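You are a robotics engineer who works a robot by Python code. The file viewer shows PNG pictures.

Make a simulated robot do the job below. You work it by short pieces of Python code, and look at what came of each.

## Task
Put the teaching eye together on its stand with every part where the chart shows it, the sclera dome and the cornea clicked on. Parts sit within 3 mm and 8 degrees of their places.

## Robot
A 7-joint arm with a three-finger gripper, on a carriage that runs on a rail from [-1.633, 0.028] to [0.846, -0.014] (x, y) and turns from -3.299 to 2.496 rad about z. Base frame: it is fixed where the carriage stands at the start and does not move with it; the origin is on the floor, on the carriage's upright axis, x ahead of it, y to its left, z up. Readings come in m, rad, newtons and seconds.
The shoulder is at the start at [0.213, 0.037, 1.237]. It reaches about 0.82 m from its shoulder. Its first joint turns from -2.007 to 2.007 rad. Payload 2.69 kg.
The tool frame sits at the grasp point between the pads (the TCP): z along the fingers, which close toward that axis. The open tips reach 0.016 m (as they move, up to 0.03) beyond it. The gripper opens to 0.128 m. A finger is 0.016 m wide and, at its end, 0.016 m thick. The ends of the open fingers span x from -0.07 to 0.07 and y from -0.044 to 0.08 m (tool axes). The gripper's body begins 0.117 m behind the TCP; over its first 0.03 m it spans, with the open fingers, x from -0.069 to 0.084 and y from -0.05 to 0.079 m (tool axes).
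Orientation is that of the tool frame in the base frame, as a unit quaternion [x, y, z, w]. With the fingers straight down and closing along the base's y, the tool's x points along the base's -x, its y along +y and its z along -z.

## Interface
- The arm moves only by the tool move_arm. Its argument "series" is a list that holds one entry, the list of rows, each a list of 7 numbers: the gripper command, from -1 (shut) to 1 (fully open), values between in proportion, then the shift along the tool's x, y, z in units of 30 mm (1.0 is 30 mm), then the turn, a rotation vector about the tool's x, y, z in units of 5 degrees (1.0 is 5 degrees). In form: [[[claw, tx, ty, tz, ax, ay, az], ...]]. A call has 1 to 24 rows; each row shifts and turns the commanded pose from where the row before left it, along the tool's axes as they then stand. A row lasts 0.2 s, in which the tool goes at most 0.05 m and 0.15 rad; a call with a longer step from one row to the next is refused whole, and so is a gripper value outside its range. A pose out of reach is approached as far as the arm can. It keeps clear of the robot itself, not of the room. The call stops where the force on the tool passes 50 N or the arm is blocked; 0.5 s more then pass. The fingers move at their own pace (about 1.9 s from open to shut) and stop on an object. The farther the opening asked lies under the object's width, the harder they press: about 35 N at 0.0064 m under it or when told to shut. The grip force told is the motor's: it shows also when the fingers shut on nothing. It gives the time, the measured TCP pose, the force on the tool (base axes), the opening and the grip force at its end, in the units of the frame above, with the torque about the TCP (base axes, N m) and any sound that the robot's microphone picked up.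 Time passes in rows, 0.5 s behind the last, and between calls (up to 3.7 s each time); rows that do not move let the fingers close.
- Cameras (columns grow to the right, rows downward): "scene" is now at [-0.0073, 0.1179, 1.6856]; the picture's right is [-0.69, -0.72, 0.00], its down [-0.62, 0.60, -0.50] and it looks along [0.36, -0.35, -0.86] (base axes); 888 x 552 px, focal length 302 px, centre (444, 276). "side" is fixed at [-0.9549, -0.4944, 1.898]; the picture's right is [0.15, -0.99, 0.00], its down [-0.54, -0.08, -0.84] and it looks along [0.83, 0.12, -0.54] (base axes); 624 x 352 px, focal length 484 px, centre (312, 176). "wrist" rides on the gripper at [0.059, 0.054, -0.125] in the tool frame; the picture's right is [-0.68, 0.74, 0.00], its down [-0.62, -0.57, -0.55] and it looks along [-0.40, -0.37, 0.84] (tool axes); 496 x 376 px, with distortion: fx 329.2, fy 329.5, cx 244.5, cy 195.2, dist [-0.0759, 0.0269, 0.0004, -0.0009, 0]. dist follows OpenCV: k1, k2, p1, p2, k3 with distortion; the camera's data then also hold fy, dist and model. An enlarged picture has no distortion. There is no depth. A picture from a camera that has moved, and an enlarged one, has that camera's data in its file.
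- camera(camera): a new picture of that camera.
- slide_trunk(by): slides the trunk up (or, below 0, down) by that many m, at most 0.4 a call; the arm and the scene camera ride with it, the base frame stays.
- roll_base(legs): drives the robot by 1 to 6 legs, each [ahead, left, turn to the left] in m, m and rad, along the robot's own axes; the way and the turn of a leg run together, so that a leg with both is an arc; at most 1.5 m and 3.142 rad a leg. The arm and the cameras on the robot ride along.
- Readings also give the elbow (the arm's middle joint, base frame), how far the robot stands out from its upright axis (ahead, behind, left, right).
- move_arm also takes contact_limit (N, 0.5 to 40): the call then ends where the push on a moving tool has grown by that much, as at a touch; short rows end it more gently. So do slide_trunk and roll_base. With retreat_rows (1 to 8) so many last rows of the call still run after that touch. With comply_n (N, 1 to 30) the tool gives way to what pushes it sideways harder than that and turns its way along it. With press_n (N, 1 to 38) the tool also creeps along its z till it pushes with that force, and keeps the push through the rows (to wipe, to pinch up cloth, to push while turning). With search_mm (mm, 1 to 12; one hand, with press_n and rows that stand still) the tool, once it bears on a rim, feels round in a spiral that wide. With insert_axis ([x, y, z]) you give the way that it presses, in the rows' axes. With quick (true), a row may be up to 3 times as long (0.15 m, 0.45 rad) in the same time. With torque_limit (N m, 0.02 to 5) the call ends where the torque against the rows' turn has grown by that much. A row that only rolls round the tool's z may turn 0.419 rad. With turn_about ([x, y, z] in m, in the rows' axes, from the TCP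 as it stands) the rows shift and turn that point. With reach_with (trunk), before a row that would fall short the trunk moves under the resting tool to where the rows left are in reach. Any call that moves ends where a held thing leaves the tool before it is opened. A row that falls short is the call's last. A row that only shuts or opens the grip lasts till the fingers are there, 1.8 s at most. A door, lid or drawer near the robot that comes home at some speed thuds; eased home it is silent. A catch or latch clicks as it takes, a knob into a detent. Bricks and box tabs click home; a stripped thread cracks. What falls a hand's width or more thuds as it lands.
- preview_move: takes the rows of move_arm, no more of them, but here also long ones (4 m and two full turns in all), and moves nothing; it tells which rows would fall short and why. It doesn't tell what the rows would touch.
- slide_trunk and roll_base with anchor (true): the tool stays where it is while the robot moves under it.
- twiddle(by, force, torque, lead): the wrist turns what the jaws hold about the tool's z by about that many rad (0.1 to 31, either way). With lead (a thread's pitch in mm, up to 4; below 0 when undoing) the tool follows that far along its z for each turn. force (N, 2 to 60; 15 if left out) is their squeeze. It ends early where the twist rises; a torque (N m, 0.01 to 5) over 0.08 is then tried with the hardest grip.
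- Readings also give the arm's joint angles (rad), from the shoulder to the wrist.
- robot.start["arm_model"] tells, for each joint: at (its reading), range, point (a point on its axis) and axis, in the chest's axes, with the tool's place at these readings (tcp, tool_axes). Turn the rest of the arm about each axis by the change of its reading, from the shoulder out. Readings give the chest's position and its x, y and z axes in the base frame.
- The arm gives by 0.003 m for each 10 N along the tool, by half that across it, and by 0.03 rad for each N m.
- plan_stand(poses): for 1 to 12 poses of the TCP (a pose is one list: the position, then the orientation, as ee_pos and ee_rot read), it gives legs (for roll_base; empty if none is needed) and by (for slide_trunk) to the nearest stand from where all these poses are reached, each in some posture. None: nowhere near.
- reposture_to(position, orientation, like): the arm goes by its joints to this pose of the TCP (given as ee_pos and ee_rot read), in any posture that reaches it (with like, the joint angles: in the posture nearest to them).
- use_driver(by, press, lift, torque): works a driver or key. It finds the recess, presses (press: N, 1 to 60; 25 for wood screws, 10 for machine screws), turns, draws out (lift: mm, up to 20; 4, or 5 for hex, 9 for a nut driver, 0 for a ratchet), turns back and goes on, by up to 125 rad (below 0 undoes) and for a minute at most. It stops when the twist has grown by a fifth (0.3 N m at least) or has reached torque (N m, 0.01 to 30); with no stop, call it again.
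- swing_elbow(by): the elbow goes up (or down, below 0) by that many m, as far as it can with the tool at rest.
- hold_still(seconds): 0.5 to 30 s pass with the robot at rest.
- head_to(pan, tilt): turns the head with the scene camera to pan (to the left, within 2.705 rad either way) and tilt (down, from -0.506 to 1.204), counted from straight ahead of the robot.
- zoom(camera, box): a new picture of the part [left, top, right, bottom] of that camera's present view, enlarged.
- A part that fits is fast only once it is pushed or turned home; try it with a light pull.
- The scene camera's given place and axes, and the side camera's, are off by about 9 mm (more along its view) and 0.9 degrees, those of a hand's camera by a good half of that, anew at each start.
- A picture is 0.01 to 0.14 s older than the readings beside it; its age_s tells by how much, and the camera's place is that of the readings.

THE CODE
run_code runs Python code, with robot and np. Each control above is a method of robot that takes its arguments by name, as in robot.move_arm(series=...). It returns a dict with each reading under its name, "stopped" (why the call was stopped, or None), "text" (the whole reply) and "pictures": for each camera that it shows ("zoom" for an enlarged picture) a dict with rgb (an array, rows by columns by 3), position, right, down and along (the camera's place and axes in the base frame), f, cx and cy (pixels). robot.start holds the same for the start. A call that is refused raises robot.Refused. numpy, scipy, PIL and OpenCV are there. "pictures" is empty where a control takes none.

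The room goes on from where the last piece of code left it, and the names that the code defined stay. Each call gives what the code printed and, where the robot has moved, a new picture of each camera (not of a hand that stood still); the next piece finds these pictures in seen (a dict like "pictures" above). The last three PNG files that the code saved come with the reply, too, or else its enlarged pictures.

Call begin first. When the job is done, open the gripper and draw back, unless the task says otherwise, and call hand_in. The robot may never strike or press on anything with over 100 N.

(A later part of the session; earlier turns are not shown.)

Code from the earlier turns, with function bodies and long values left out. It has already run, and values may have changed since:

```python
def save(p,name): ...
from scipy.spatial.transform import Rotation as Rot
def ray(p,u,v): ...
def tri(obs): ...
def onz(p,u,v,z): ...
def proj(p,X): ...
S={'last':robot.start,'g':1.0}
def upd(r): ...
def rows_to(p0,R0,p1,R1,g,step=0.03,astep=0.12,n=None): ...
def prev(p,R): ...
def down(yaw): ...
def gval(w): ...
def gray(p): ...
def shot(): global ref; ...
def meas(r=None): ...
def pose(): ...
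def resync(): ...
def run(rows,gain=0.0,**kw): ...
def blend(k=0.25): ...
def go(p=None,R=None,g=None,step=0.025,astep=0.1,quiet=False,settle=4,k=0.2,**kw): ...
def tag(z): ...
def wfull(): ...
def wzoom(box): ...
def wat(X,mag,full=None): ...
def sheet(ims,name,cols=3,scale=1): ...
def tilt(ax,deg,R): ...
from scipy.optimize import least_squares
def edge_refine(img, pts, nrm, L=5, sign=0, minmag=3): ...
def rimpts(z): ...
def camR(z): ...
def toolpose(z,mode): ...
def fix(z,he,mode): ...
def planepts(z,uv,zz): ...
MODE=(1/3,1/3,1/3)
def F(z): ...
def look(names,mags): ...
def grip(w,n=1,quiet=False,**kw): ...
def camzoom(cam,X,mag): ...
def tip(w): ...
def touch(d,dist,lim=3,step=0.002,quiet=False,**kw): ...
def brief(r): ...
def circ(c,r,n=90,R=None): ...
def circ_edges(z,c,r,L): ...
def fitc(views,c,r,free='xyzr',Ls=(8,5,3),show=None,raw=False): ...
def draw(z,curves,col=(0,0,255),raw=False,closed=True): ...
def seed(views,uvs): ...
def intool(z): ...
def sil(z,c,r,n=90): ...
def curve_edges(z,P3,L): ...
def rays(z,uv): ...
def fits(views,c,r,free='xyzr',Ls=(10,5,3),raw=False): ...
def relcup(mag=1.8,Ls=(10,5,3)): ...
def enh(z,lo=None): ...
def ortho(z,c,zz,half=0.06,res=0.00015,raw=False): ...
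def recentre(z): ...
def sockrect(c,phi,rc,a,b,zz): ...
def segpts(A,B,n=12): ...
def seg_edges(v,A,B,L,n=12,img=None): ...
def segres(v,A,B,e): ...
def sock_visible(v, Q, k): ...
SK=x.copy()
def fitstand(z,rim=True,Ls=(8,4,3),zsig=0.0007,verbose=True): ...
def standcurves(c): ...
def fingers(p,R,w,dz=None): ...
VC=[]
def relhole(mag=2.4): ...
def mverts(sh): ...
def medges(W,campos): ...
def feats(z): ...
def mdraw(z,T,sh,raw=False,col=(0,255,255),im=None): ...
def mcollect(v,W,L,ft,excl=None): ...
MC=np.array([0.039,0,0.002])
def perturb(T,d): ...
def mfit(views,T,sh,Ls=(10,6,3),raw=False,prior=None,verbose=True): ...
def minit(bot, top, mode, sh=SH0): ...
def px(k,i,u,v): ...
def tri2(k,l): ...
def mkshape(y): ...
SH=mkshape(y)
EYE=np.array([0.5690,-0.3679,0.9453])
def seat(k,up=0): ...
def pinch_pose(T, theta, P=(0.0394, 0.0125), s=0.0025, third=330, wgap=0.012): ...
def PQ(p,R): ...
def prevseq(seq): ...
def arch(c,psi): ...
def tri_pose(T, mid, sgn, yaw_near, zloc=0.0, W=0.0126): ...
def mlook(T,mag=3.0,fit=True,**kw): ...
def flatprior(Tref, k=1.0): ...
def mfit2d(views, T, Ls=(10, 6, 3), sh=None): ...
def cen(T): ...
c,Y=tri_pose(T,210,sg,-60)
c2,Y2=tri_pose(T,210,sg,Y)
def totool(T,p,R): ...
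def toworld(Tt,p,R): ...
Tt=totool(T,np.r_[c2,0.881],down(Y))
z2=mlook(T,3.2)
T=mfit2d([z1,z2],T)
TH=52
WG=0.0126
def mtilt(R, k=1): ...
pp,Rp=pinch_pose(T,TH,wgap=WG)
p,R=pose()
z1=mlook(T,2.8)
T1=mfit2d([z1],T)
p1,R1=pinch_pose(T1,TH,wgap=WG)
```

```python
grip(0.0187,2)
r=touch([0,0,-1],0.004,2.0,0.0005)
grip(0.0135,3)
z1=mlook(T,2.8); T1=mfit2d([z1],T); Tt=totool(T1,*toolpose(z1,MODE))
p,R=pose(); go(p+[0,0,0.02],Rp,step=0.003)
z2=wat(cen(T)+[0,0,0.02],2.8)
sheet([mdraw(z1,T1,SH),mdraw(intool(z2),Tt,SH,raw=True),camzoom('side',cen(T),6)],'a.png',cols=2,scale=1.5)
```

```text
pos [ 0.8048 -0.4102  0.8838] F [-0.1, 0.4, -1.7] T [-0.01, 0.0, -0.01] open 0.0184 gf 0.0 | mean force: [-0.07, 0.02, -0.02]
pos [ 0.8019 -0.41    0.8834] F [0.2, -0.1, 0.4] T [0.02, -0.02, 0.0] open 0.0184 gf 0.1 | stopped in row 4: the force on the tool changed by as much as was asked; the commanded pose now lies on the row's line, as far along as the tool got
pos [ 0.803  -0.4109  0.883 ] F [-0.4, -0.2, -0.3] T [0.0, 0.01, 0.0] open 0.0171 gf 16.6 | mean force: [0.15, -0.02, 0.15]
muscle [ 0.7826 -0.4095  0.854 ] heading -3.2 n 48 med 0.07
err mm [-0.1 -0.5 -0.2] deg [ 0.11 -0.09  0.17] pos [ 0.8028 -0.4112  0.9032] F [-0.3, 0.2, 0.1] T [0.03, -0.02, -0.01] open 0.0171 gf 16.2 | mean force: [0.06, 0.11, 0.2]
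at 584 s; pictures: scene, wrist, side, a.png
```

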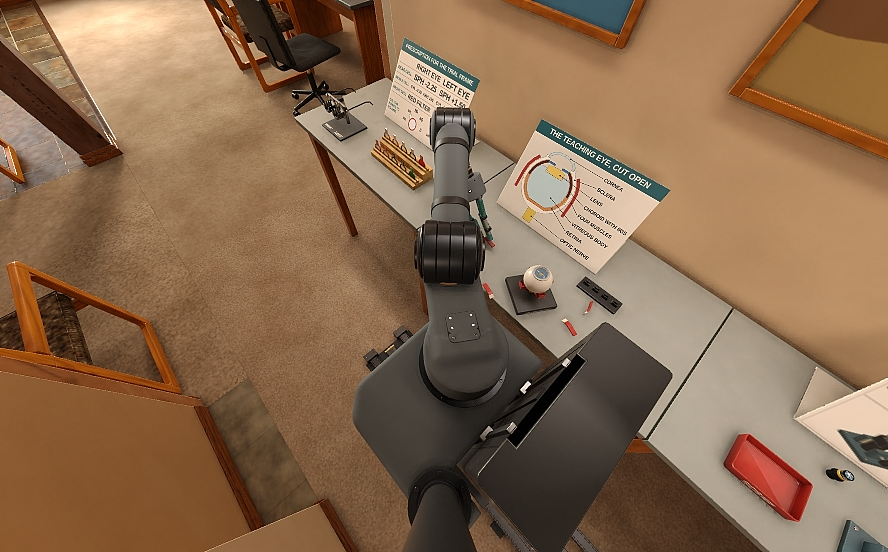

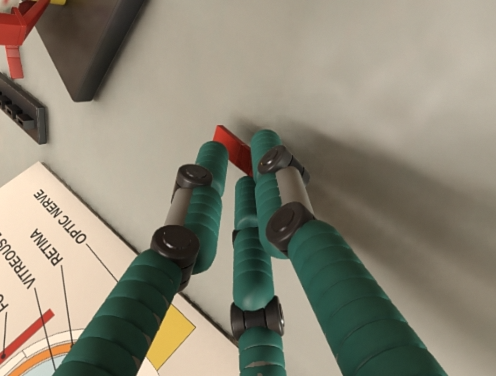

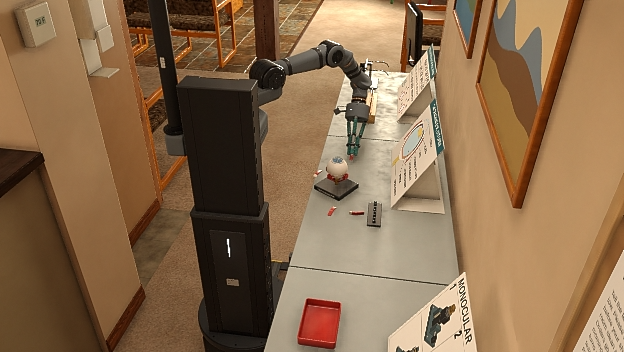

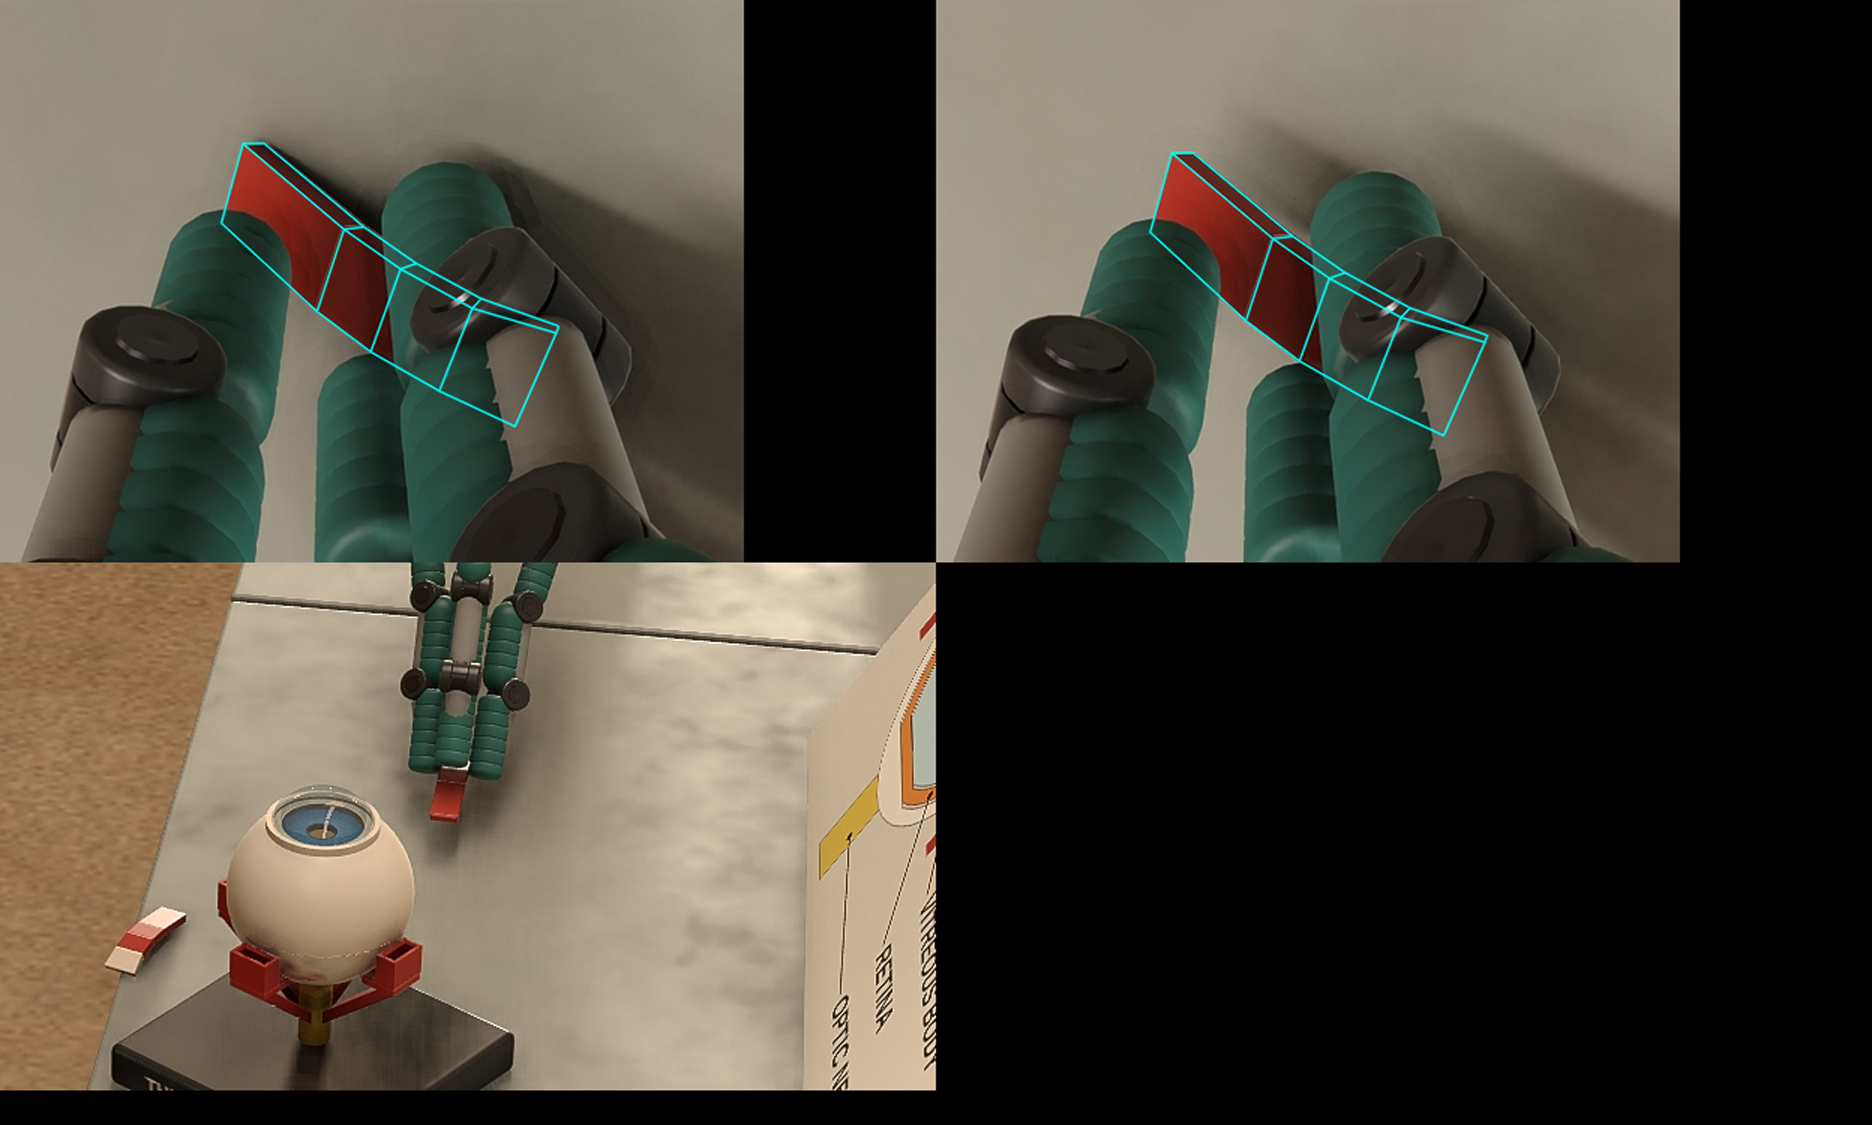

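```python
xe=fits(VC,EYE,0.039,'xyzr',Ls=(6,4,3))
t3=np.array([np.cos(np.radians(330)),np.sin(np.radians(330)),0]); tl=np.cross([0,0,1],t3)
def showTt(Tt):
    for n,q in [('pinch',[0.0394,0,0.0125]),('foot',[0.0418,0,-0.0244])]:
        a=Tt[0].apply(q)+Tt[1]; print(n,'fwd %.1f lat %.1f z %.1f'%(a@t3*1000,a@tl*1000,a[2]*1000),end='; ')
    ez=Tt[0].apply([0,0,1]); et=Tt[0].apply([0,1,0])
    print('theta %.1f'%np.degrees(np.arctan2(-ez[2],-ez@t3)),'et',np.array([et@t3,et@tl,et[2]]).round(3))
showTt(Tt)
def hand_for(Tw,Tt):
    R=Tw[0]*Tt[0].inv(); return Tw[1]-R.apply(Tt[1]),R
K=2
ph,Rh=hand_for(seat(K,0.03),Tt); print(ph,Rh.apply([0,0,1]))
p,R=pose()
seq=[(np.r_[p[:2],1.08],R,2),(np.r_[p[:2],1.08],mtilt(R),2),(np.r_[ph[:2],1.1],mtilt(Rh),4),(np.r_[ph[:2],1.1],Rh,3),(ph,Rh,3),(ph-[0,0,0.03],Rh,1)]
print(prevseq(seq))
for p_,R_,n in seq[:4]: r=go(p_,R_,quiet=True,astep=0.08)
brief(r); print(r['joint angles'])
z2=wat(toworld(Tt,*pose())[0].apply(MC)+toworld(Tt,*pose())[1],2.8)
sheet([mdraw(intool(z2),Tt,SH,raw=True),camzoom('side',pose()[0],6)],'a.png',cols=2,scale=1.5)
```

```text
sph [ 0.5691 -0.3679  0.943   0.039 ] med 0.08
pinch fwd -8.7 lat -0.1 z 27.1; foot fwd 15.9 lat -0.1 z 54.6; theta 51.9 et [ 0.001 -1.    -0.001]
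[ 0.5346 -0.4207  1.0037] [ 0.3355  0.5176 -0.7871]
every row is in reach
pos [ 0.5349 -0.4195  1.0994] F [0.2, -0.1, -0.4] T [0.01, 0.01, 0.02] open 0.0171 gf 16.0 | mean force: [-0.13, -0.04, -0.25]
[1.59, 0.19, 0.7, 1.606, -0.321, 1.772, -2.889]
at 595 s; pictures: scene, wrist, side, a.png
```

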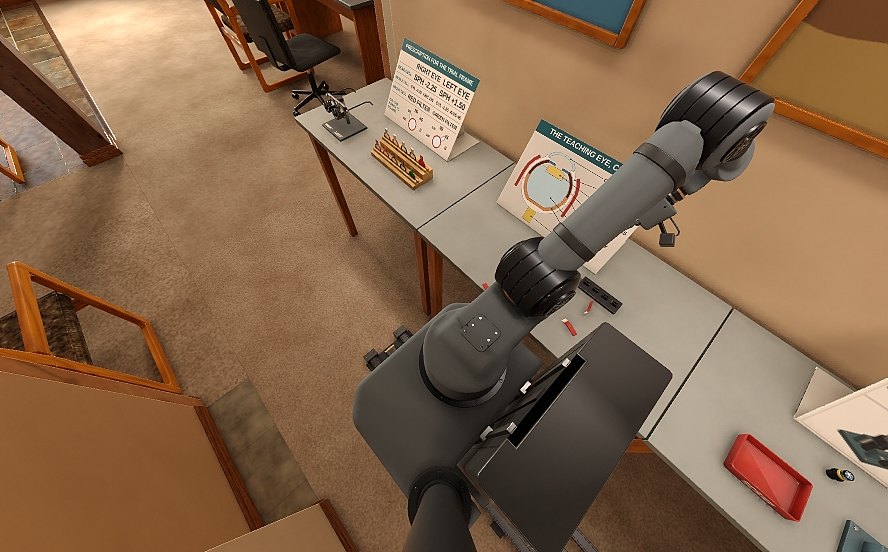

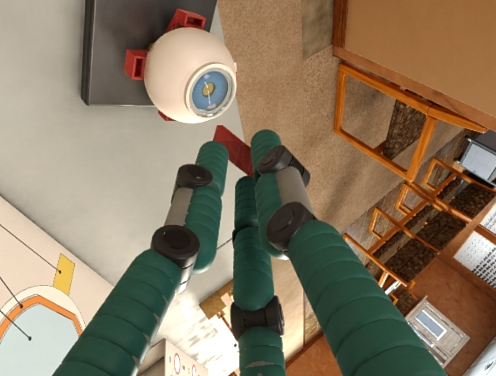

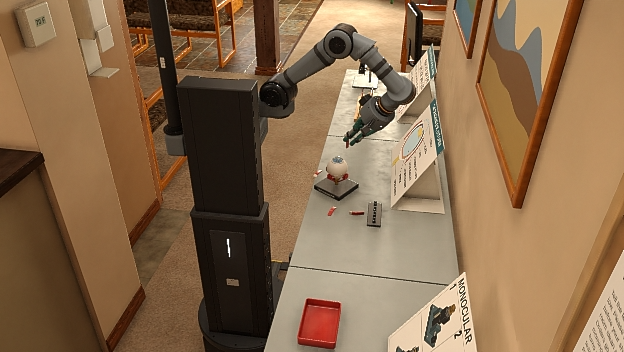

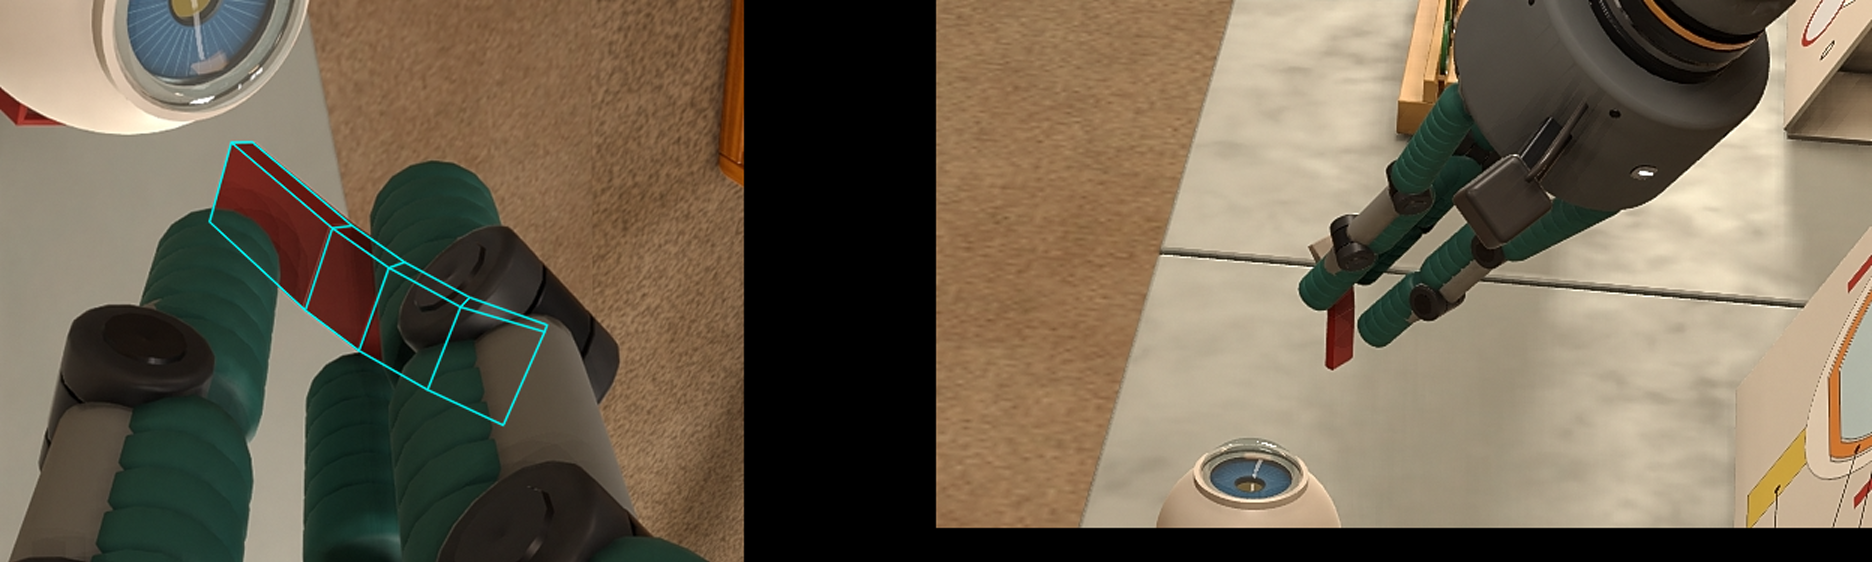

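```python
EYE=np.array([0.5690,-0.3679,0.9450])
def eyecurves(v,d):
    return [sil(v,EYE+d,0.039),circ(np.r_[EYE[:2],0.9751]+d,0.0168)]+[sockrect(EYE+d,SK[0]+s*np.pi/2,SK[1],SK[2],SK[3],SK[4]+d[2]) for s in range(4)]+[sockrect(EYE+d,SK[0]+s*np.pi/2,SK[1],0.0074,0.0033,SK[4]+d[2]) for s in range(4)]
def behind_eye(v,P,d):
    u=P-v['position']; L=np.linalg.norm(u,axis=1); u=u/L[:,None]; c=EYE+d-v['position']; t=u@c
    return (np.linalg.norm(np.cross(u,c),axis=1)<0.0405)&(t<L+0.005)
def fiteye(z,Ls=(9,5,3),sig=0.001,verbose=True):
    v=F(z); d=np.zeros(3); mmpx=np.linalg.norm(v['position']-EYE)/v['f']*1000
    im=z['rgb'].astype(float); ch,green=feats(z); H,W_=ch.shape
    def at(A,P):
        q=np.round(P).astype(int); return A[q[:,1].clip(0,H-1),q[:,0].clip(0,W_-1)]
    red=ch>70; white=(im[...,0]>1.07*im[...,1])&~red&(im[...,0]>90)
    def rect(d,s): return sockrect(EYE+d,SK[0]+s*np.pi/2,SK[1],SK[2],SK[3],SK[4]+d[2])
    for L in Ls:
        es=curve_edges(v,sil(v,EYE+d,0.039,160),L); m=proj(v,EYE+d)[0]; n=es-m; n/=np.linalg.norm(n,axis=1)[:,None]
        P=rays(v,es); P=v['position']+P*(P@(EYE+d-v['position']))[:,None]
        es=es[~at(green,es)&at(white,es-3*n)&(P[:,2]<EYE[2]+0.026)]
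        eh=circ_edges(v,np.r_[EYE[:2],0.9751]+d,0.0168,L)
        if len(eh): eh=eh[~at(green,eh)]
        E=[]
        for s in range(4):
            Q=rect(d,s); mq=proj(v,Q.mean(0))[0]
            for k in range(4):
                A,B=Q[k],Q[(k+1)%4]
                if sock_visible(v,Q,k):
                    vis=~behind_eye(v,segpts(A,B,12),d)
                    if vis.sum()<4: continue
                    t=np.linspace(0.12,0.88,12)[vis]; A2,B2=A+(B-A)*(t.min()-0.08),A+(B-A)*(t.max()+0.08)
                    e=seg_edges(v,A2,B2,L,14,img=ch)
                    if len(e):
                        dn=mq-proj(v,(A+B)/2)[0]; dn/=np.linalg.norm(dn)
                        e=e[at(red,e+dn*2.5)&~at(red,e-dn*3)&~at(green,e)]
                    if len(e)>3: E.append((s,k,e))
        rs=rays(v,es)
        def res(y):
            out=[segres(v,rect(y,s)[k],rect(y,s)[(k+1)%4],e)*mmpx for s,k,e in E]
            out.append((np.linalg.norm(np.cross(rs,EYE+y-v['position']),axis=1)-0.039)*1000*0.7)
            return np.concatenate(out+[np.tile(y/sig*0.15,4)])
        s_=least_squares(res,d,loss='cauchy',f_scale=0.25,x_scale=0.001); d=s_.x
    if verbose: print('eye shift mm',(d*1000).round(1),'sphere pts',len(es),'sock',[(s,k,len(e)) for s,k,e in E],'med',np.median(np.abs(s_.fun)).round(2))
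    return d
def align(K,Tt,mag=1.7,refit=False):
    z=wat(EYE+seat(K)[0].apply([0.018,0,0]),mag); d=fiteye(z); tp,tR=toolpose(z,MODE)
    Tw=toworld(Tt,tp,tR); foot=Tw[0].apply([0.0418,0,-0.0244])+Tw[1]
    S0=seat(K); e=S0[0].inv().apply(foot-(S0[1]+d))-[0.0418,0,SK[4]-EYE[2]]
    rv=np.degrees((S0[0].inv()*Tw[0]).as_rotvec())
    print('foot vs socket mouth: radial %.1f tang %.1f up %.1f mm; turn'%tuple(e*1000),rv.round(1))
    im=mdraw(z,Tw,SH,im=draw(z,eyecurves(F(z),d)))
    return z,im,S0[0].apply(e*[1,1,0]),e
ph,Rh=hand_for(seat(K,0.034),Tt)
go(ph,Rh,step=0.008)
z1,im1,dw,e=align(K,Tt)
sheet([im1,camzoom('side',EYE,6)],'a.png',cols=2,scale=1.55)
```

```text
err mm [ 1.   2.6 -1.9] deg [ 0.03  0.12 -0.18] pos [ 0.5356 -0.4181  1.0055] F [0.8, -0.2, -0.2] T [-0.02, -0.03, -0.03] open 0.0171 gf 16.4 | mean force: [-0.07, -0.17, -0.02]
eye shift mm [ 0.7  0.2 -0.6] sphere pts 72 sock [(1, 3, 14), (2, 1, 14)] med 0.09
foot vs socket mouth: radial -1.4 tang -0.7 up 20.5 mm; turn [-0.1 -0.  -0.1]
at 599 s; pictures: scene, wrist, side, a.png
```

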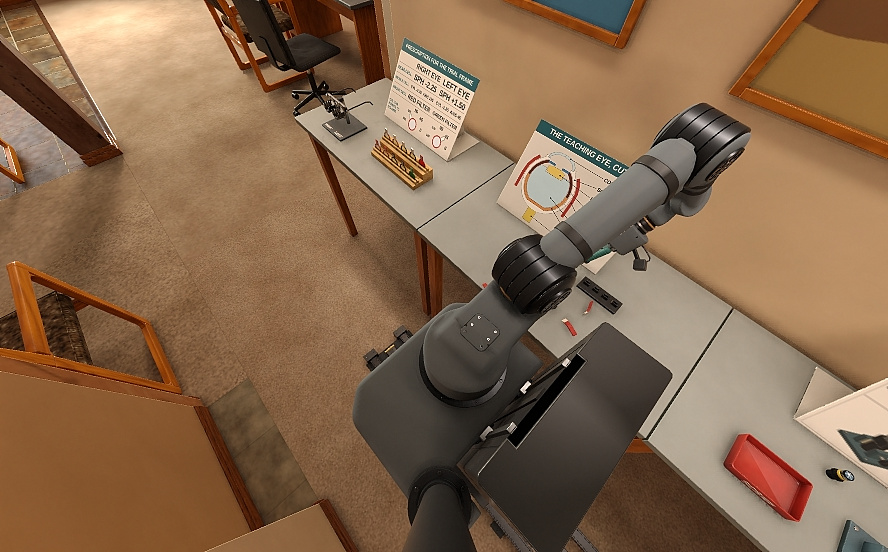

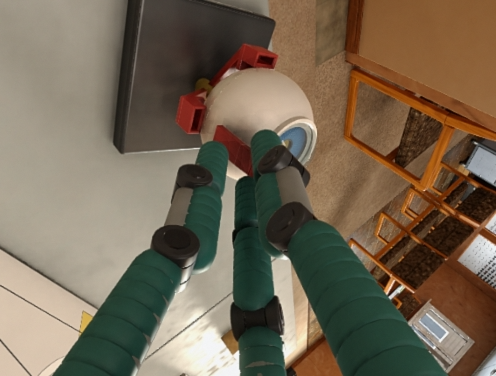

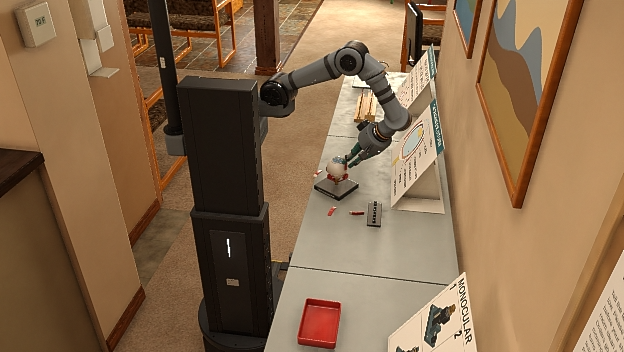

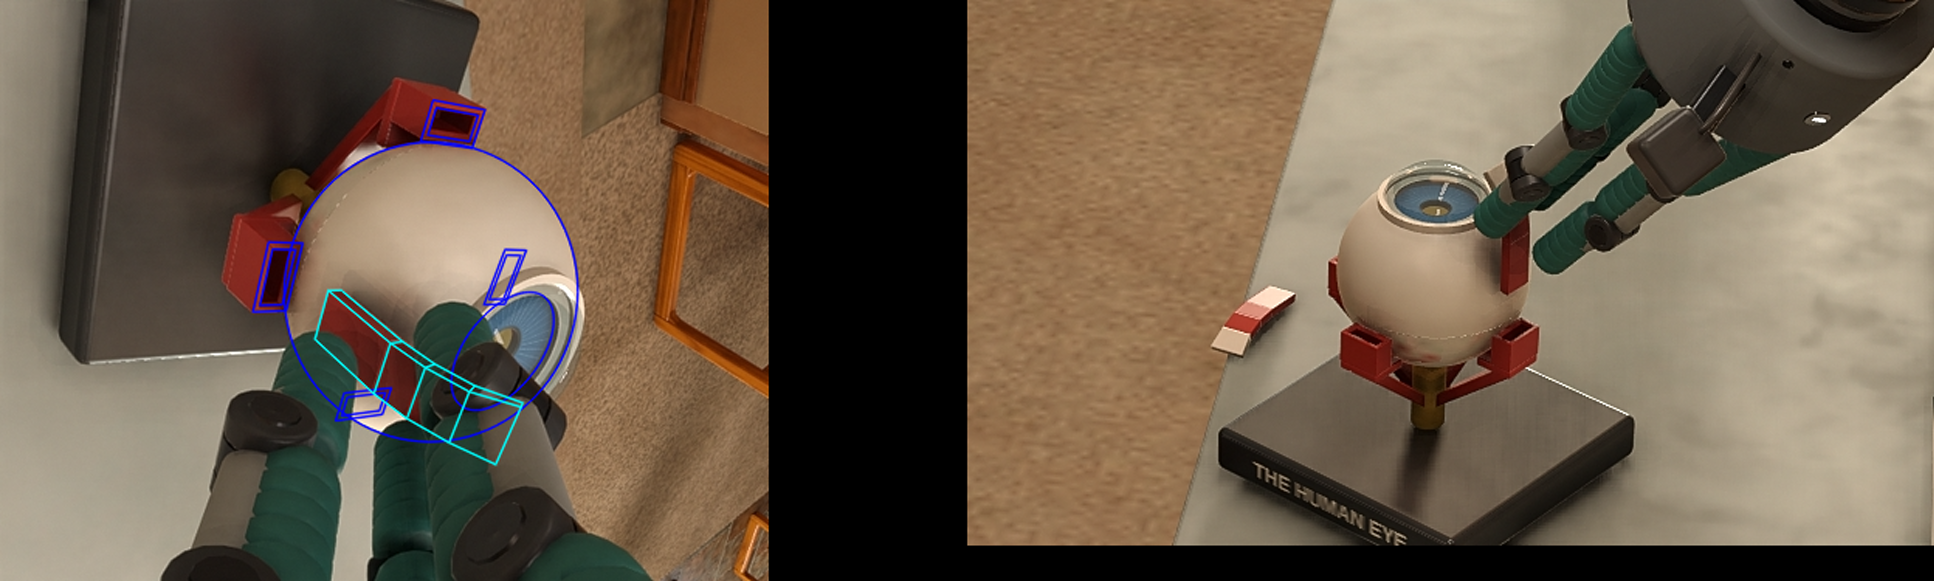

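```python
p,R=pose(); go(p-dw*0.9+[0,0,-0.010],R,step=0.003,k=0,contact_limit=2.5,quiet=True)
z1,im1,dw,e=align(K,Tt)
p,R=pose(); go(p-dw*0.7+[0,0,-(e[2]-0.003)],R,step=0.002,k=0,contact_limit=2.5,quiet=True)
z2,im2,dw,e=align(K,Tt)
sk=EYE+seat(K)[0].apply([0.0418,0,-0.008])
z3=wat(sk,5)
sheet([im2,z3,camzoom('side',sk,9)],'a.png',cols=2,scale=1.5)
```

```text
eye shift mm [ 0.7  0.8 -0.9] sphere pts 69 sock [(1, 3, 14), (2, 1, 8)] med 0.12
foot vs socket mouth: radial 1.0 tang -0.3 up 10.9 mm; turn [-0.1  0.  -0.1]
eye shift mm [ 0.9  0.3 -0.8] sphere pts 70 sock [(1, 3, 14)] med 0.12
foot vs socket mouth: radial -0.3 tang 0.4 up 3.3 mm; turn [-0.1 -0.  -0.1]
at 602 s; pictures: scene, wrist, side, a.png
```

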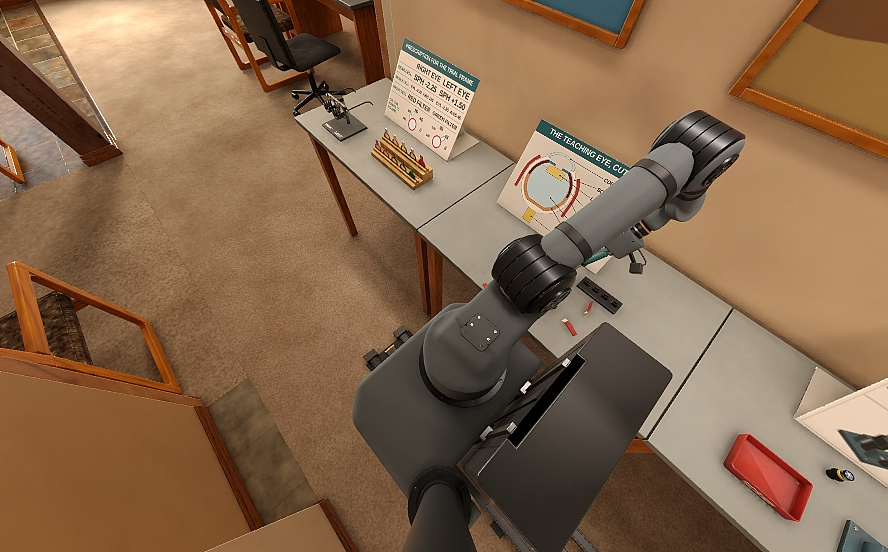

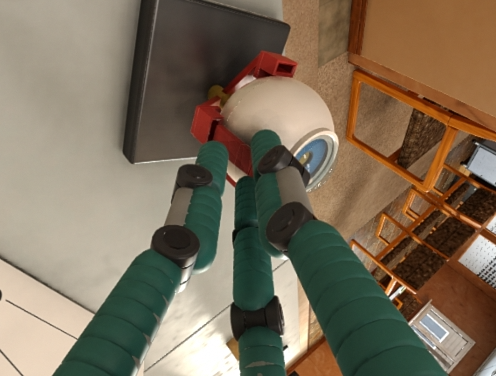

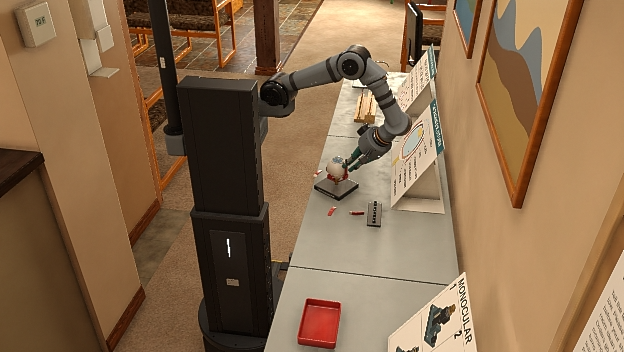

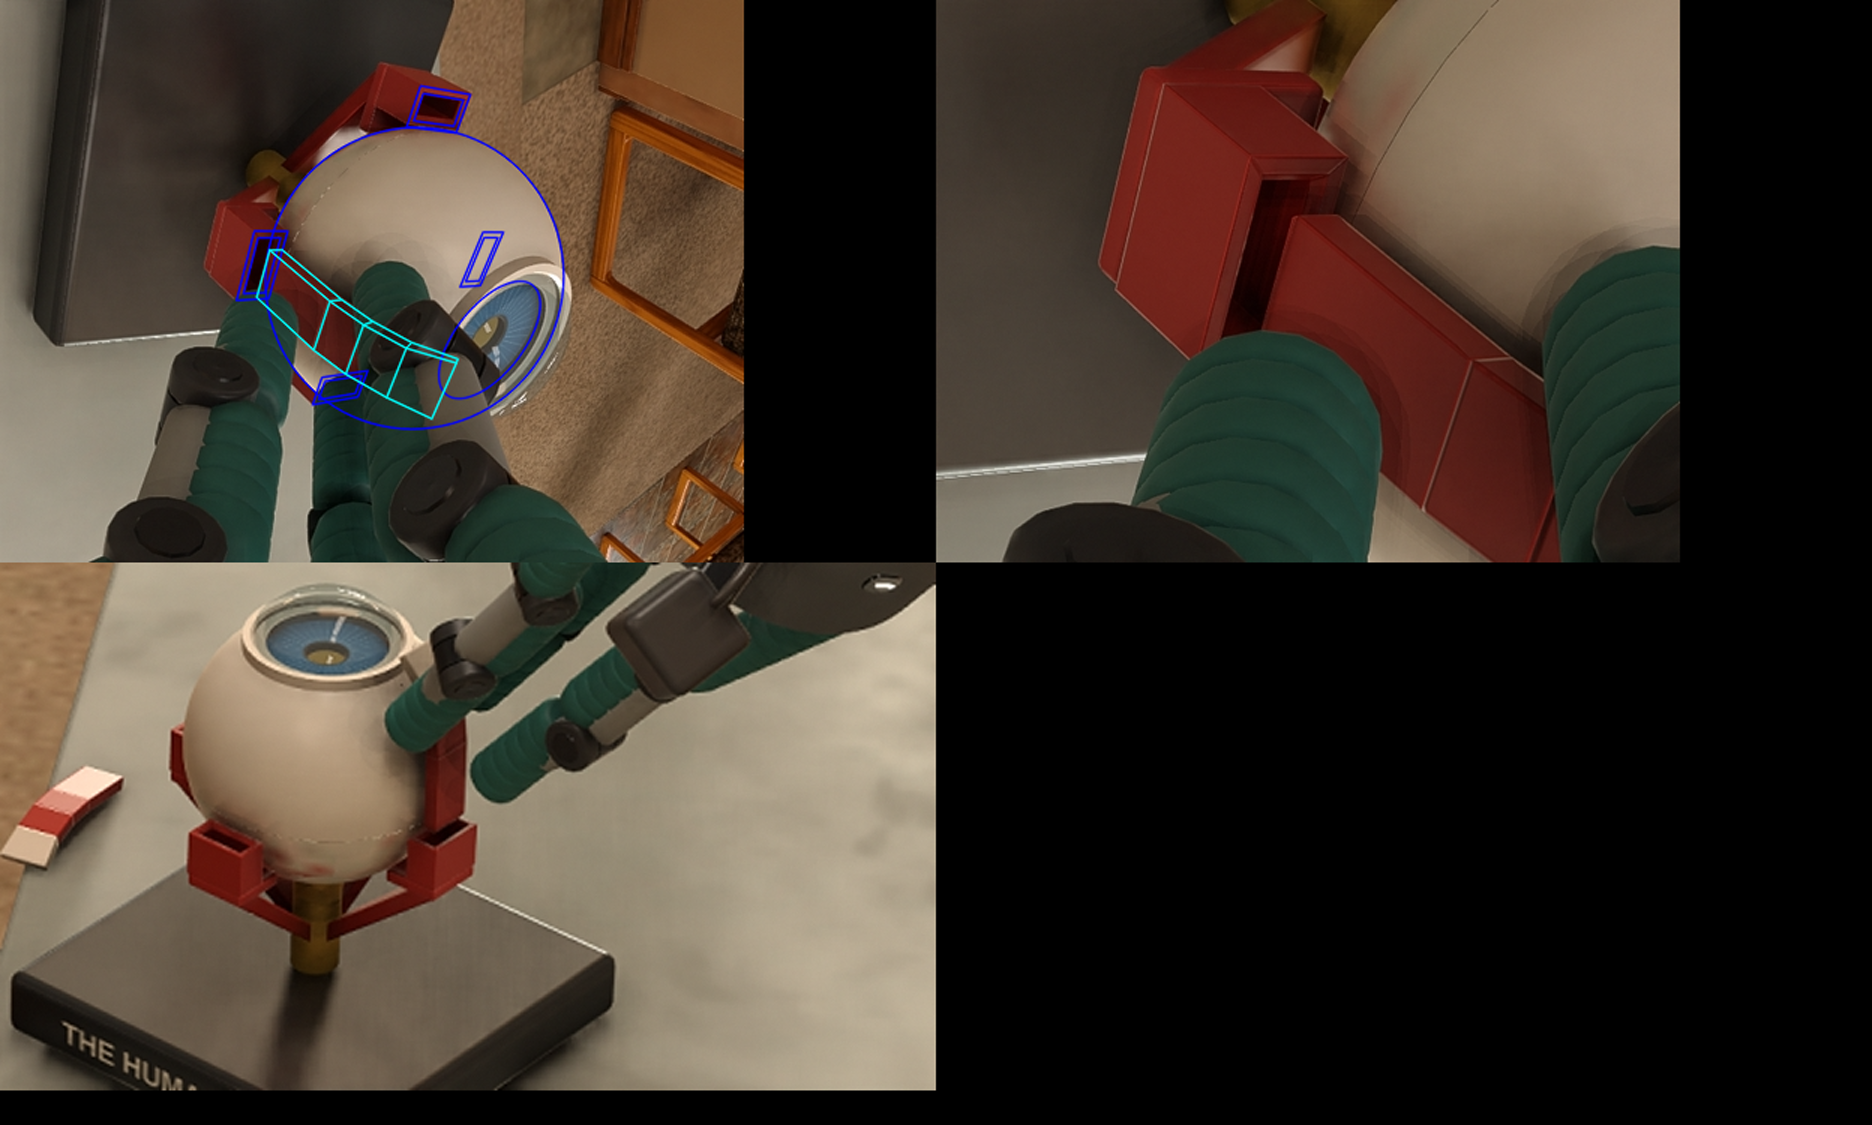

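```python
r=touch([0,0,-1],0.0065,2.0,0.0006)
z2,im2,dw,e=align(K,Tt)
if not r['stopped']:
    r=touch([0,0,-1],0.010,2.0,0.0006)
    z2,im2,dw,e=align(K,Tt)
z3=wat(sk,5)
sheet([im2,z3,camzoom('side',sk,9)],'a.png',cols=2,scale=1.5)
```

```text
pos [ 0.5364 -0.4204  0.9832] F [-0.6, -0.4, -0.3] T [-0.03, 0.02, 0.0] open 0.0171 gf 16.6 | stopped in row 11: the force on the tool changed by as much as was asked; the commanded pose now lies on the row's line, as far along as the tool got
eye shift mm [ 0.2 -0.  -0.3] sphere pts 69 sock [(1, 3, 14)] med 0.07
foot vs socket mouth: radial -0.6 tang 0.5 up -2.3 mm; turn [-0.1 -0.1 -0.1]
at 605 s; pictures: scene, wrist, side, a.png
```

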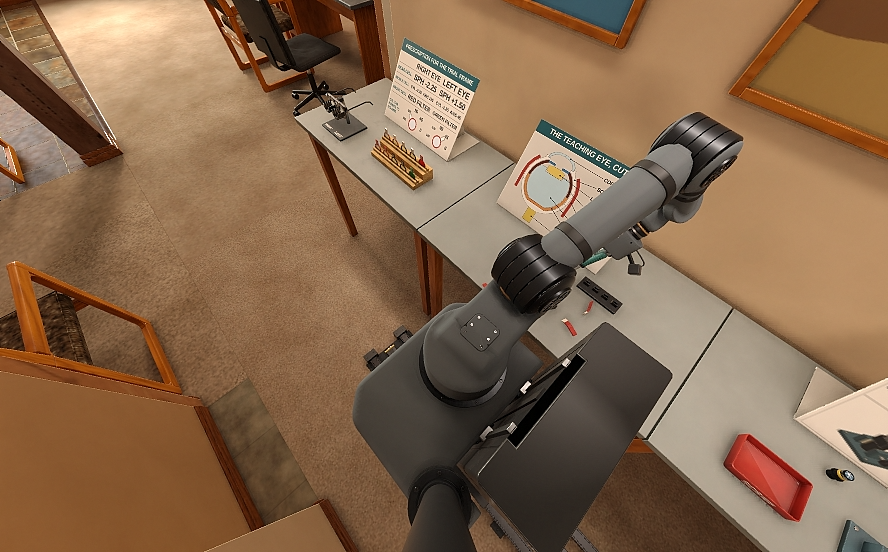

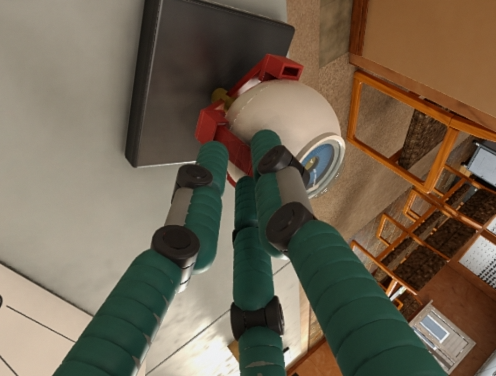

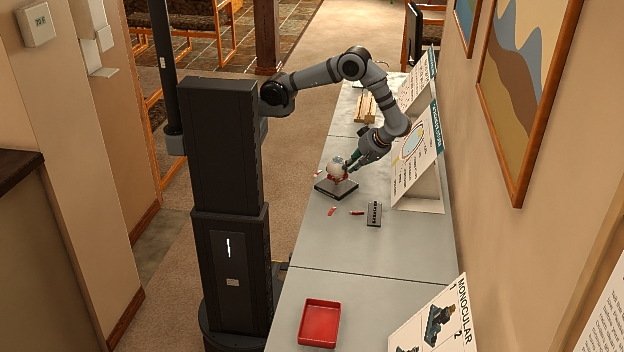

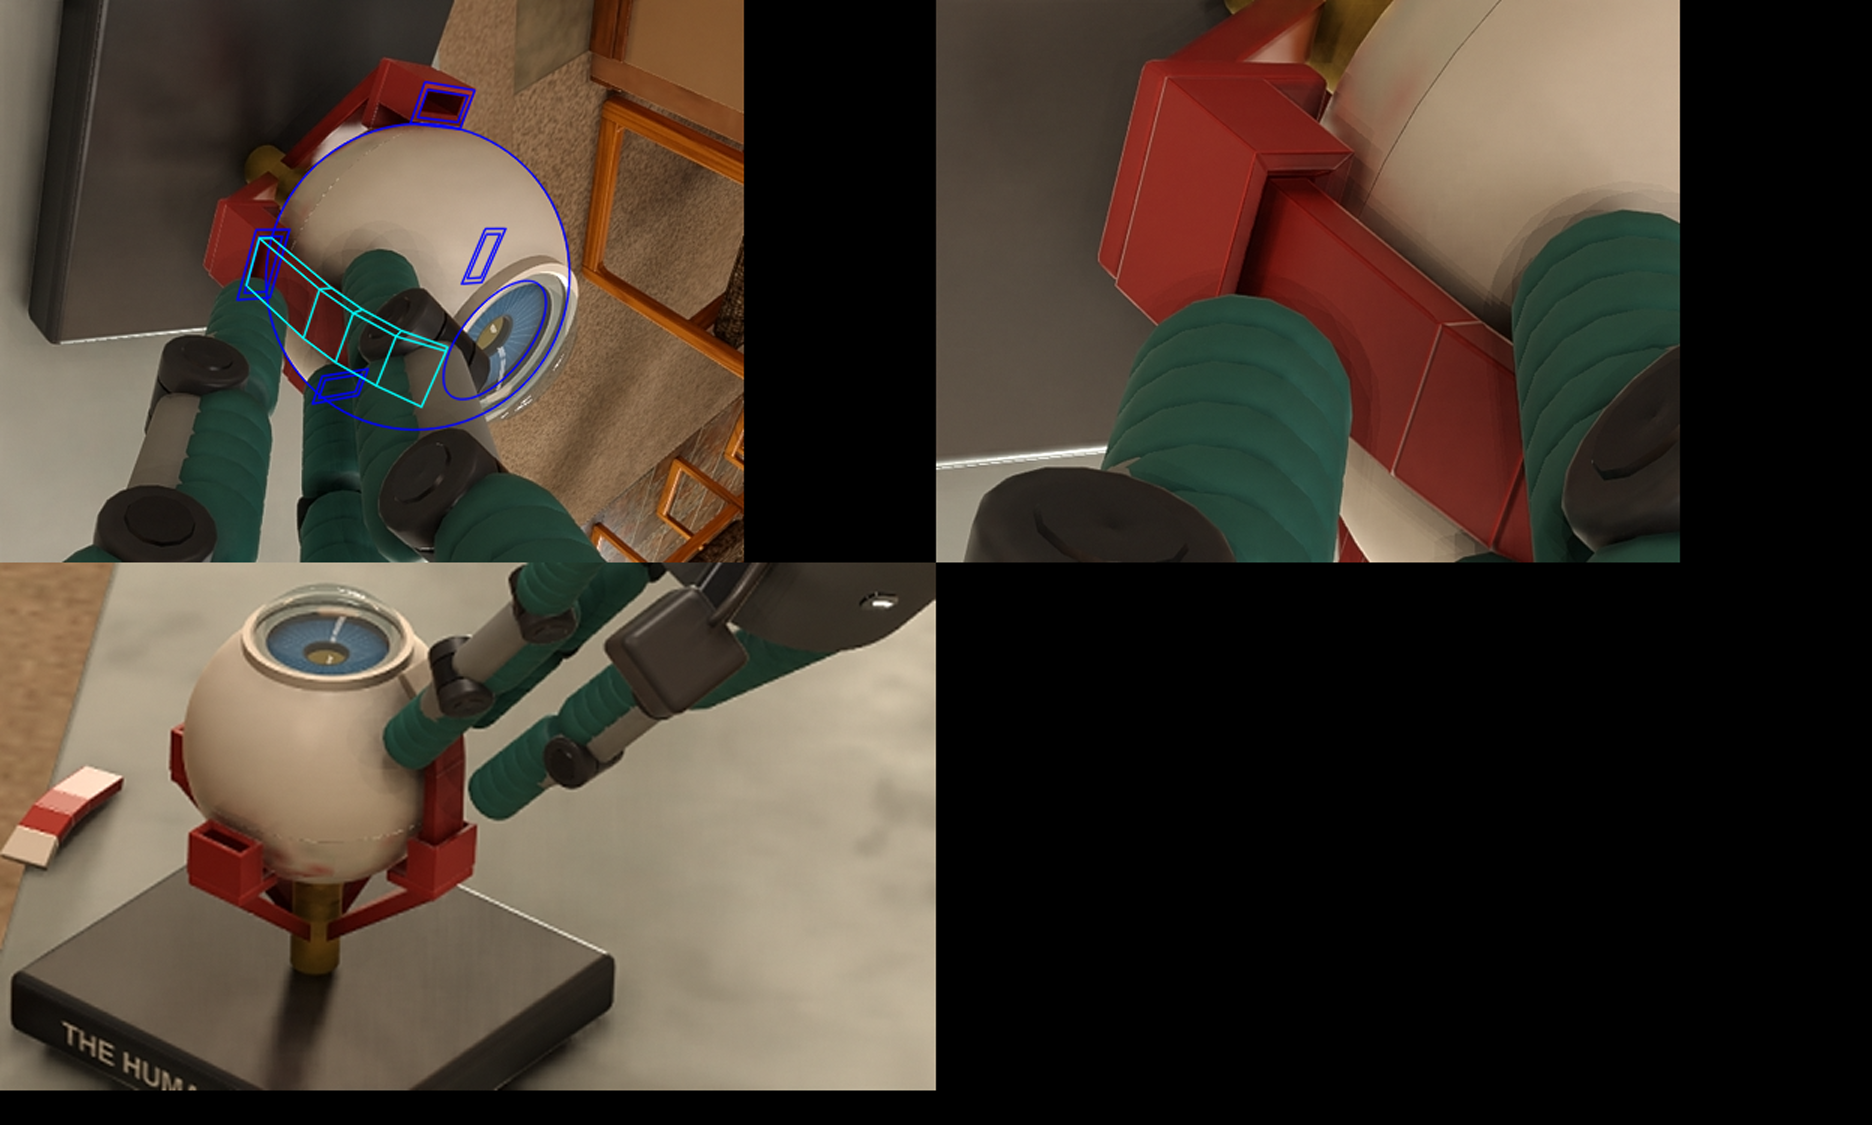

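```python
p,R=pose(); go(p-dw*0.6,R,step=0.001,k=0,quiet=True)
r=touch([0,0,-1],0.0105,2.5,0.0006)
z2,im2,dw,e=align(K,Tt)
z3=wat(sk,5)
sheet([im2,z3,camzoom('side',sk,9)],'a.png',cols=2,scale=1.5)
```

```text
pos [ 0.5358 -0.4201  0.9781] F [-1.1, 0.5, -0.2] T [0.03, 0.05, 0.01] open 0.0171 gf 16.9 | stopped in row 10: the force on the tool changed by as much as was asked; the commanded pose now lies on the row's line, as far along as the tool got
eye shift mm [ 0.2 -0.2 -1. ] sphere pts 69 sock [(1, 3, 14)] med 0.12
foot vs socket mouth: radial -0.6 tang 0.6 up -7.1 mm; turn [-0.2 -0.  -0.1]
at 609 s; pictures: scene, wrist, side, a.png
```

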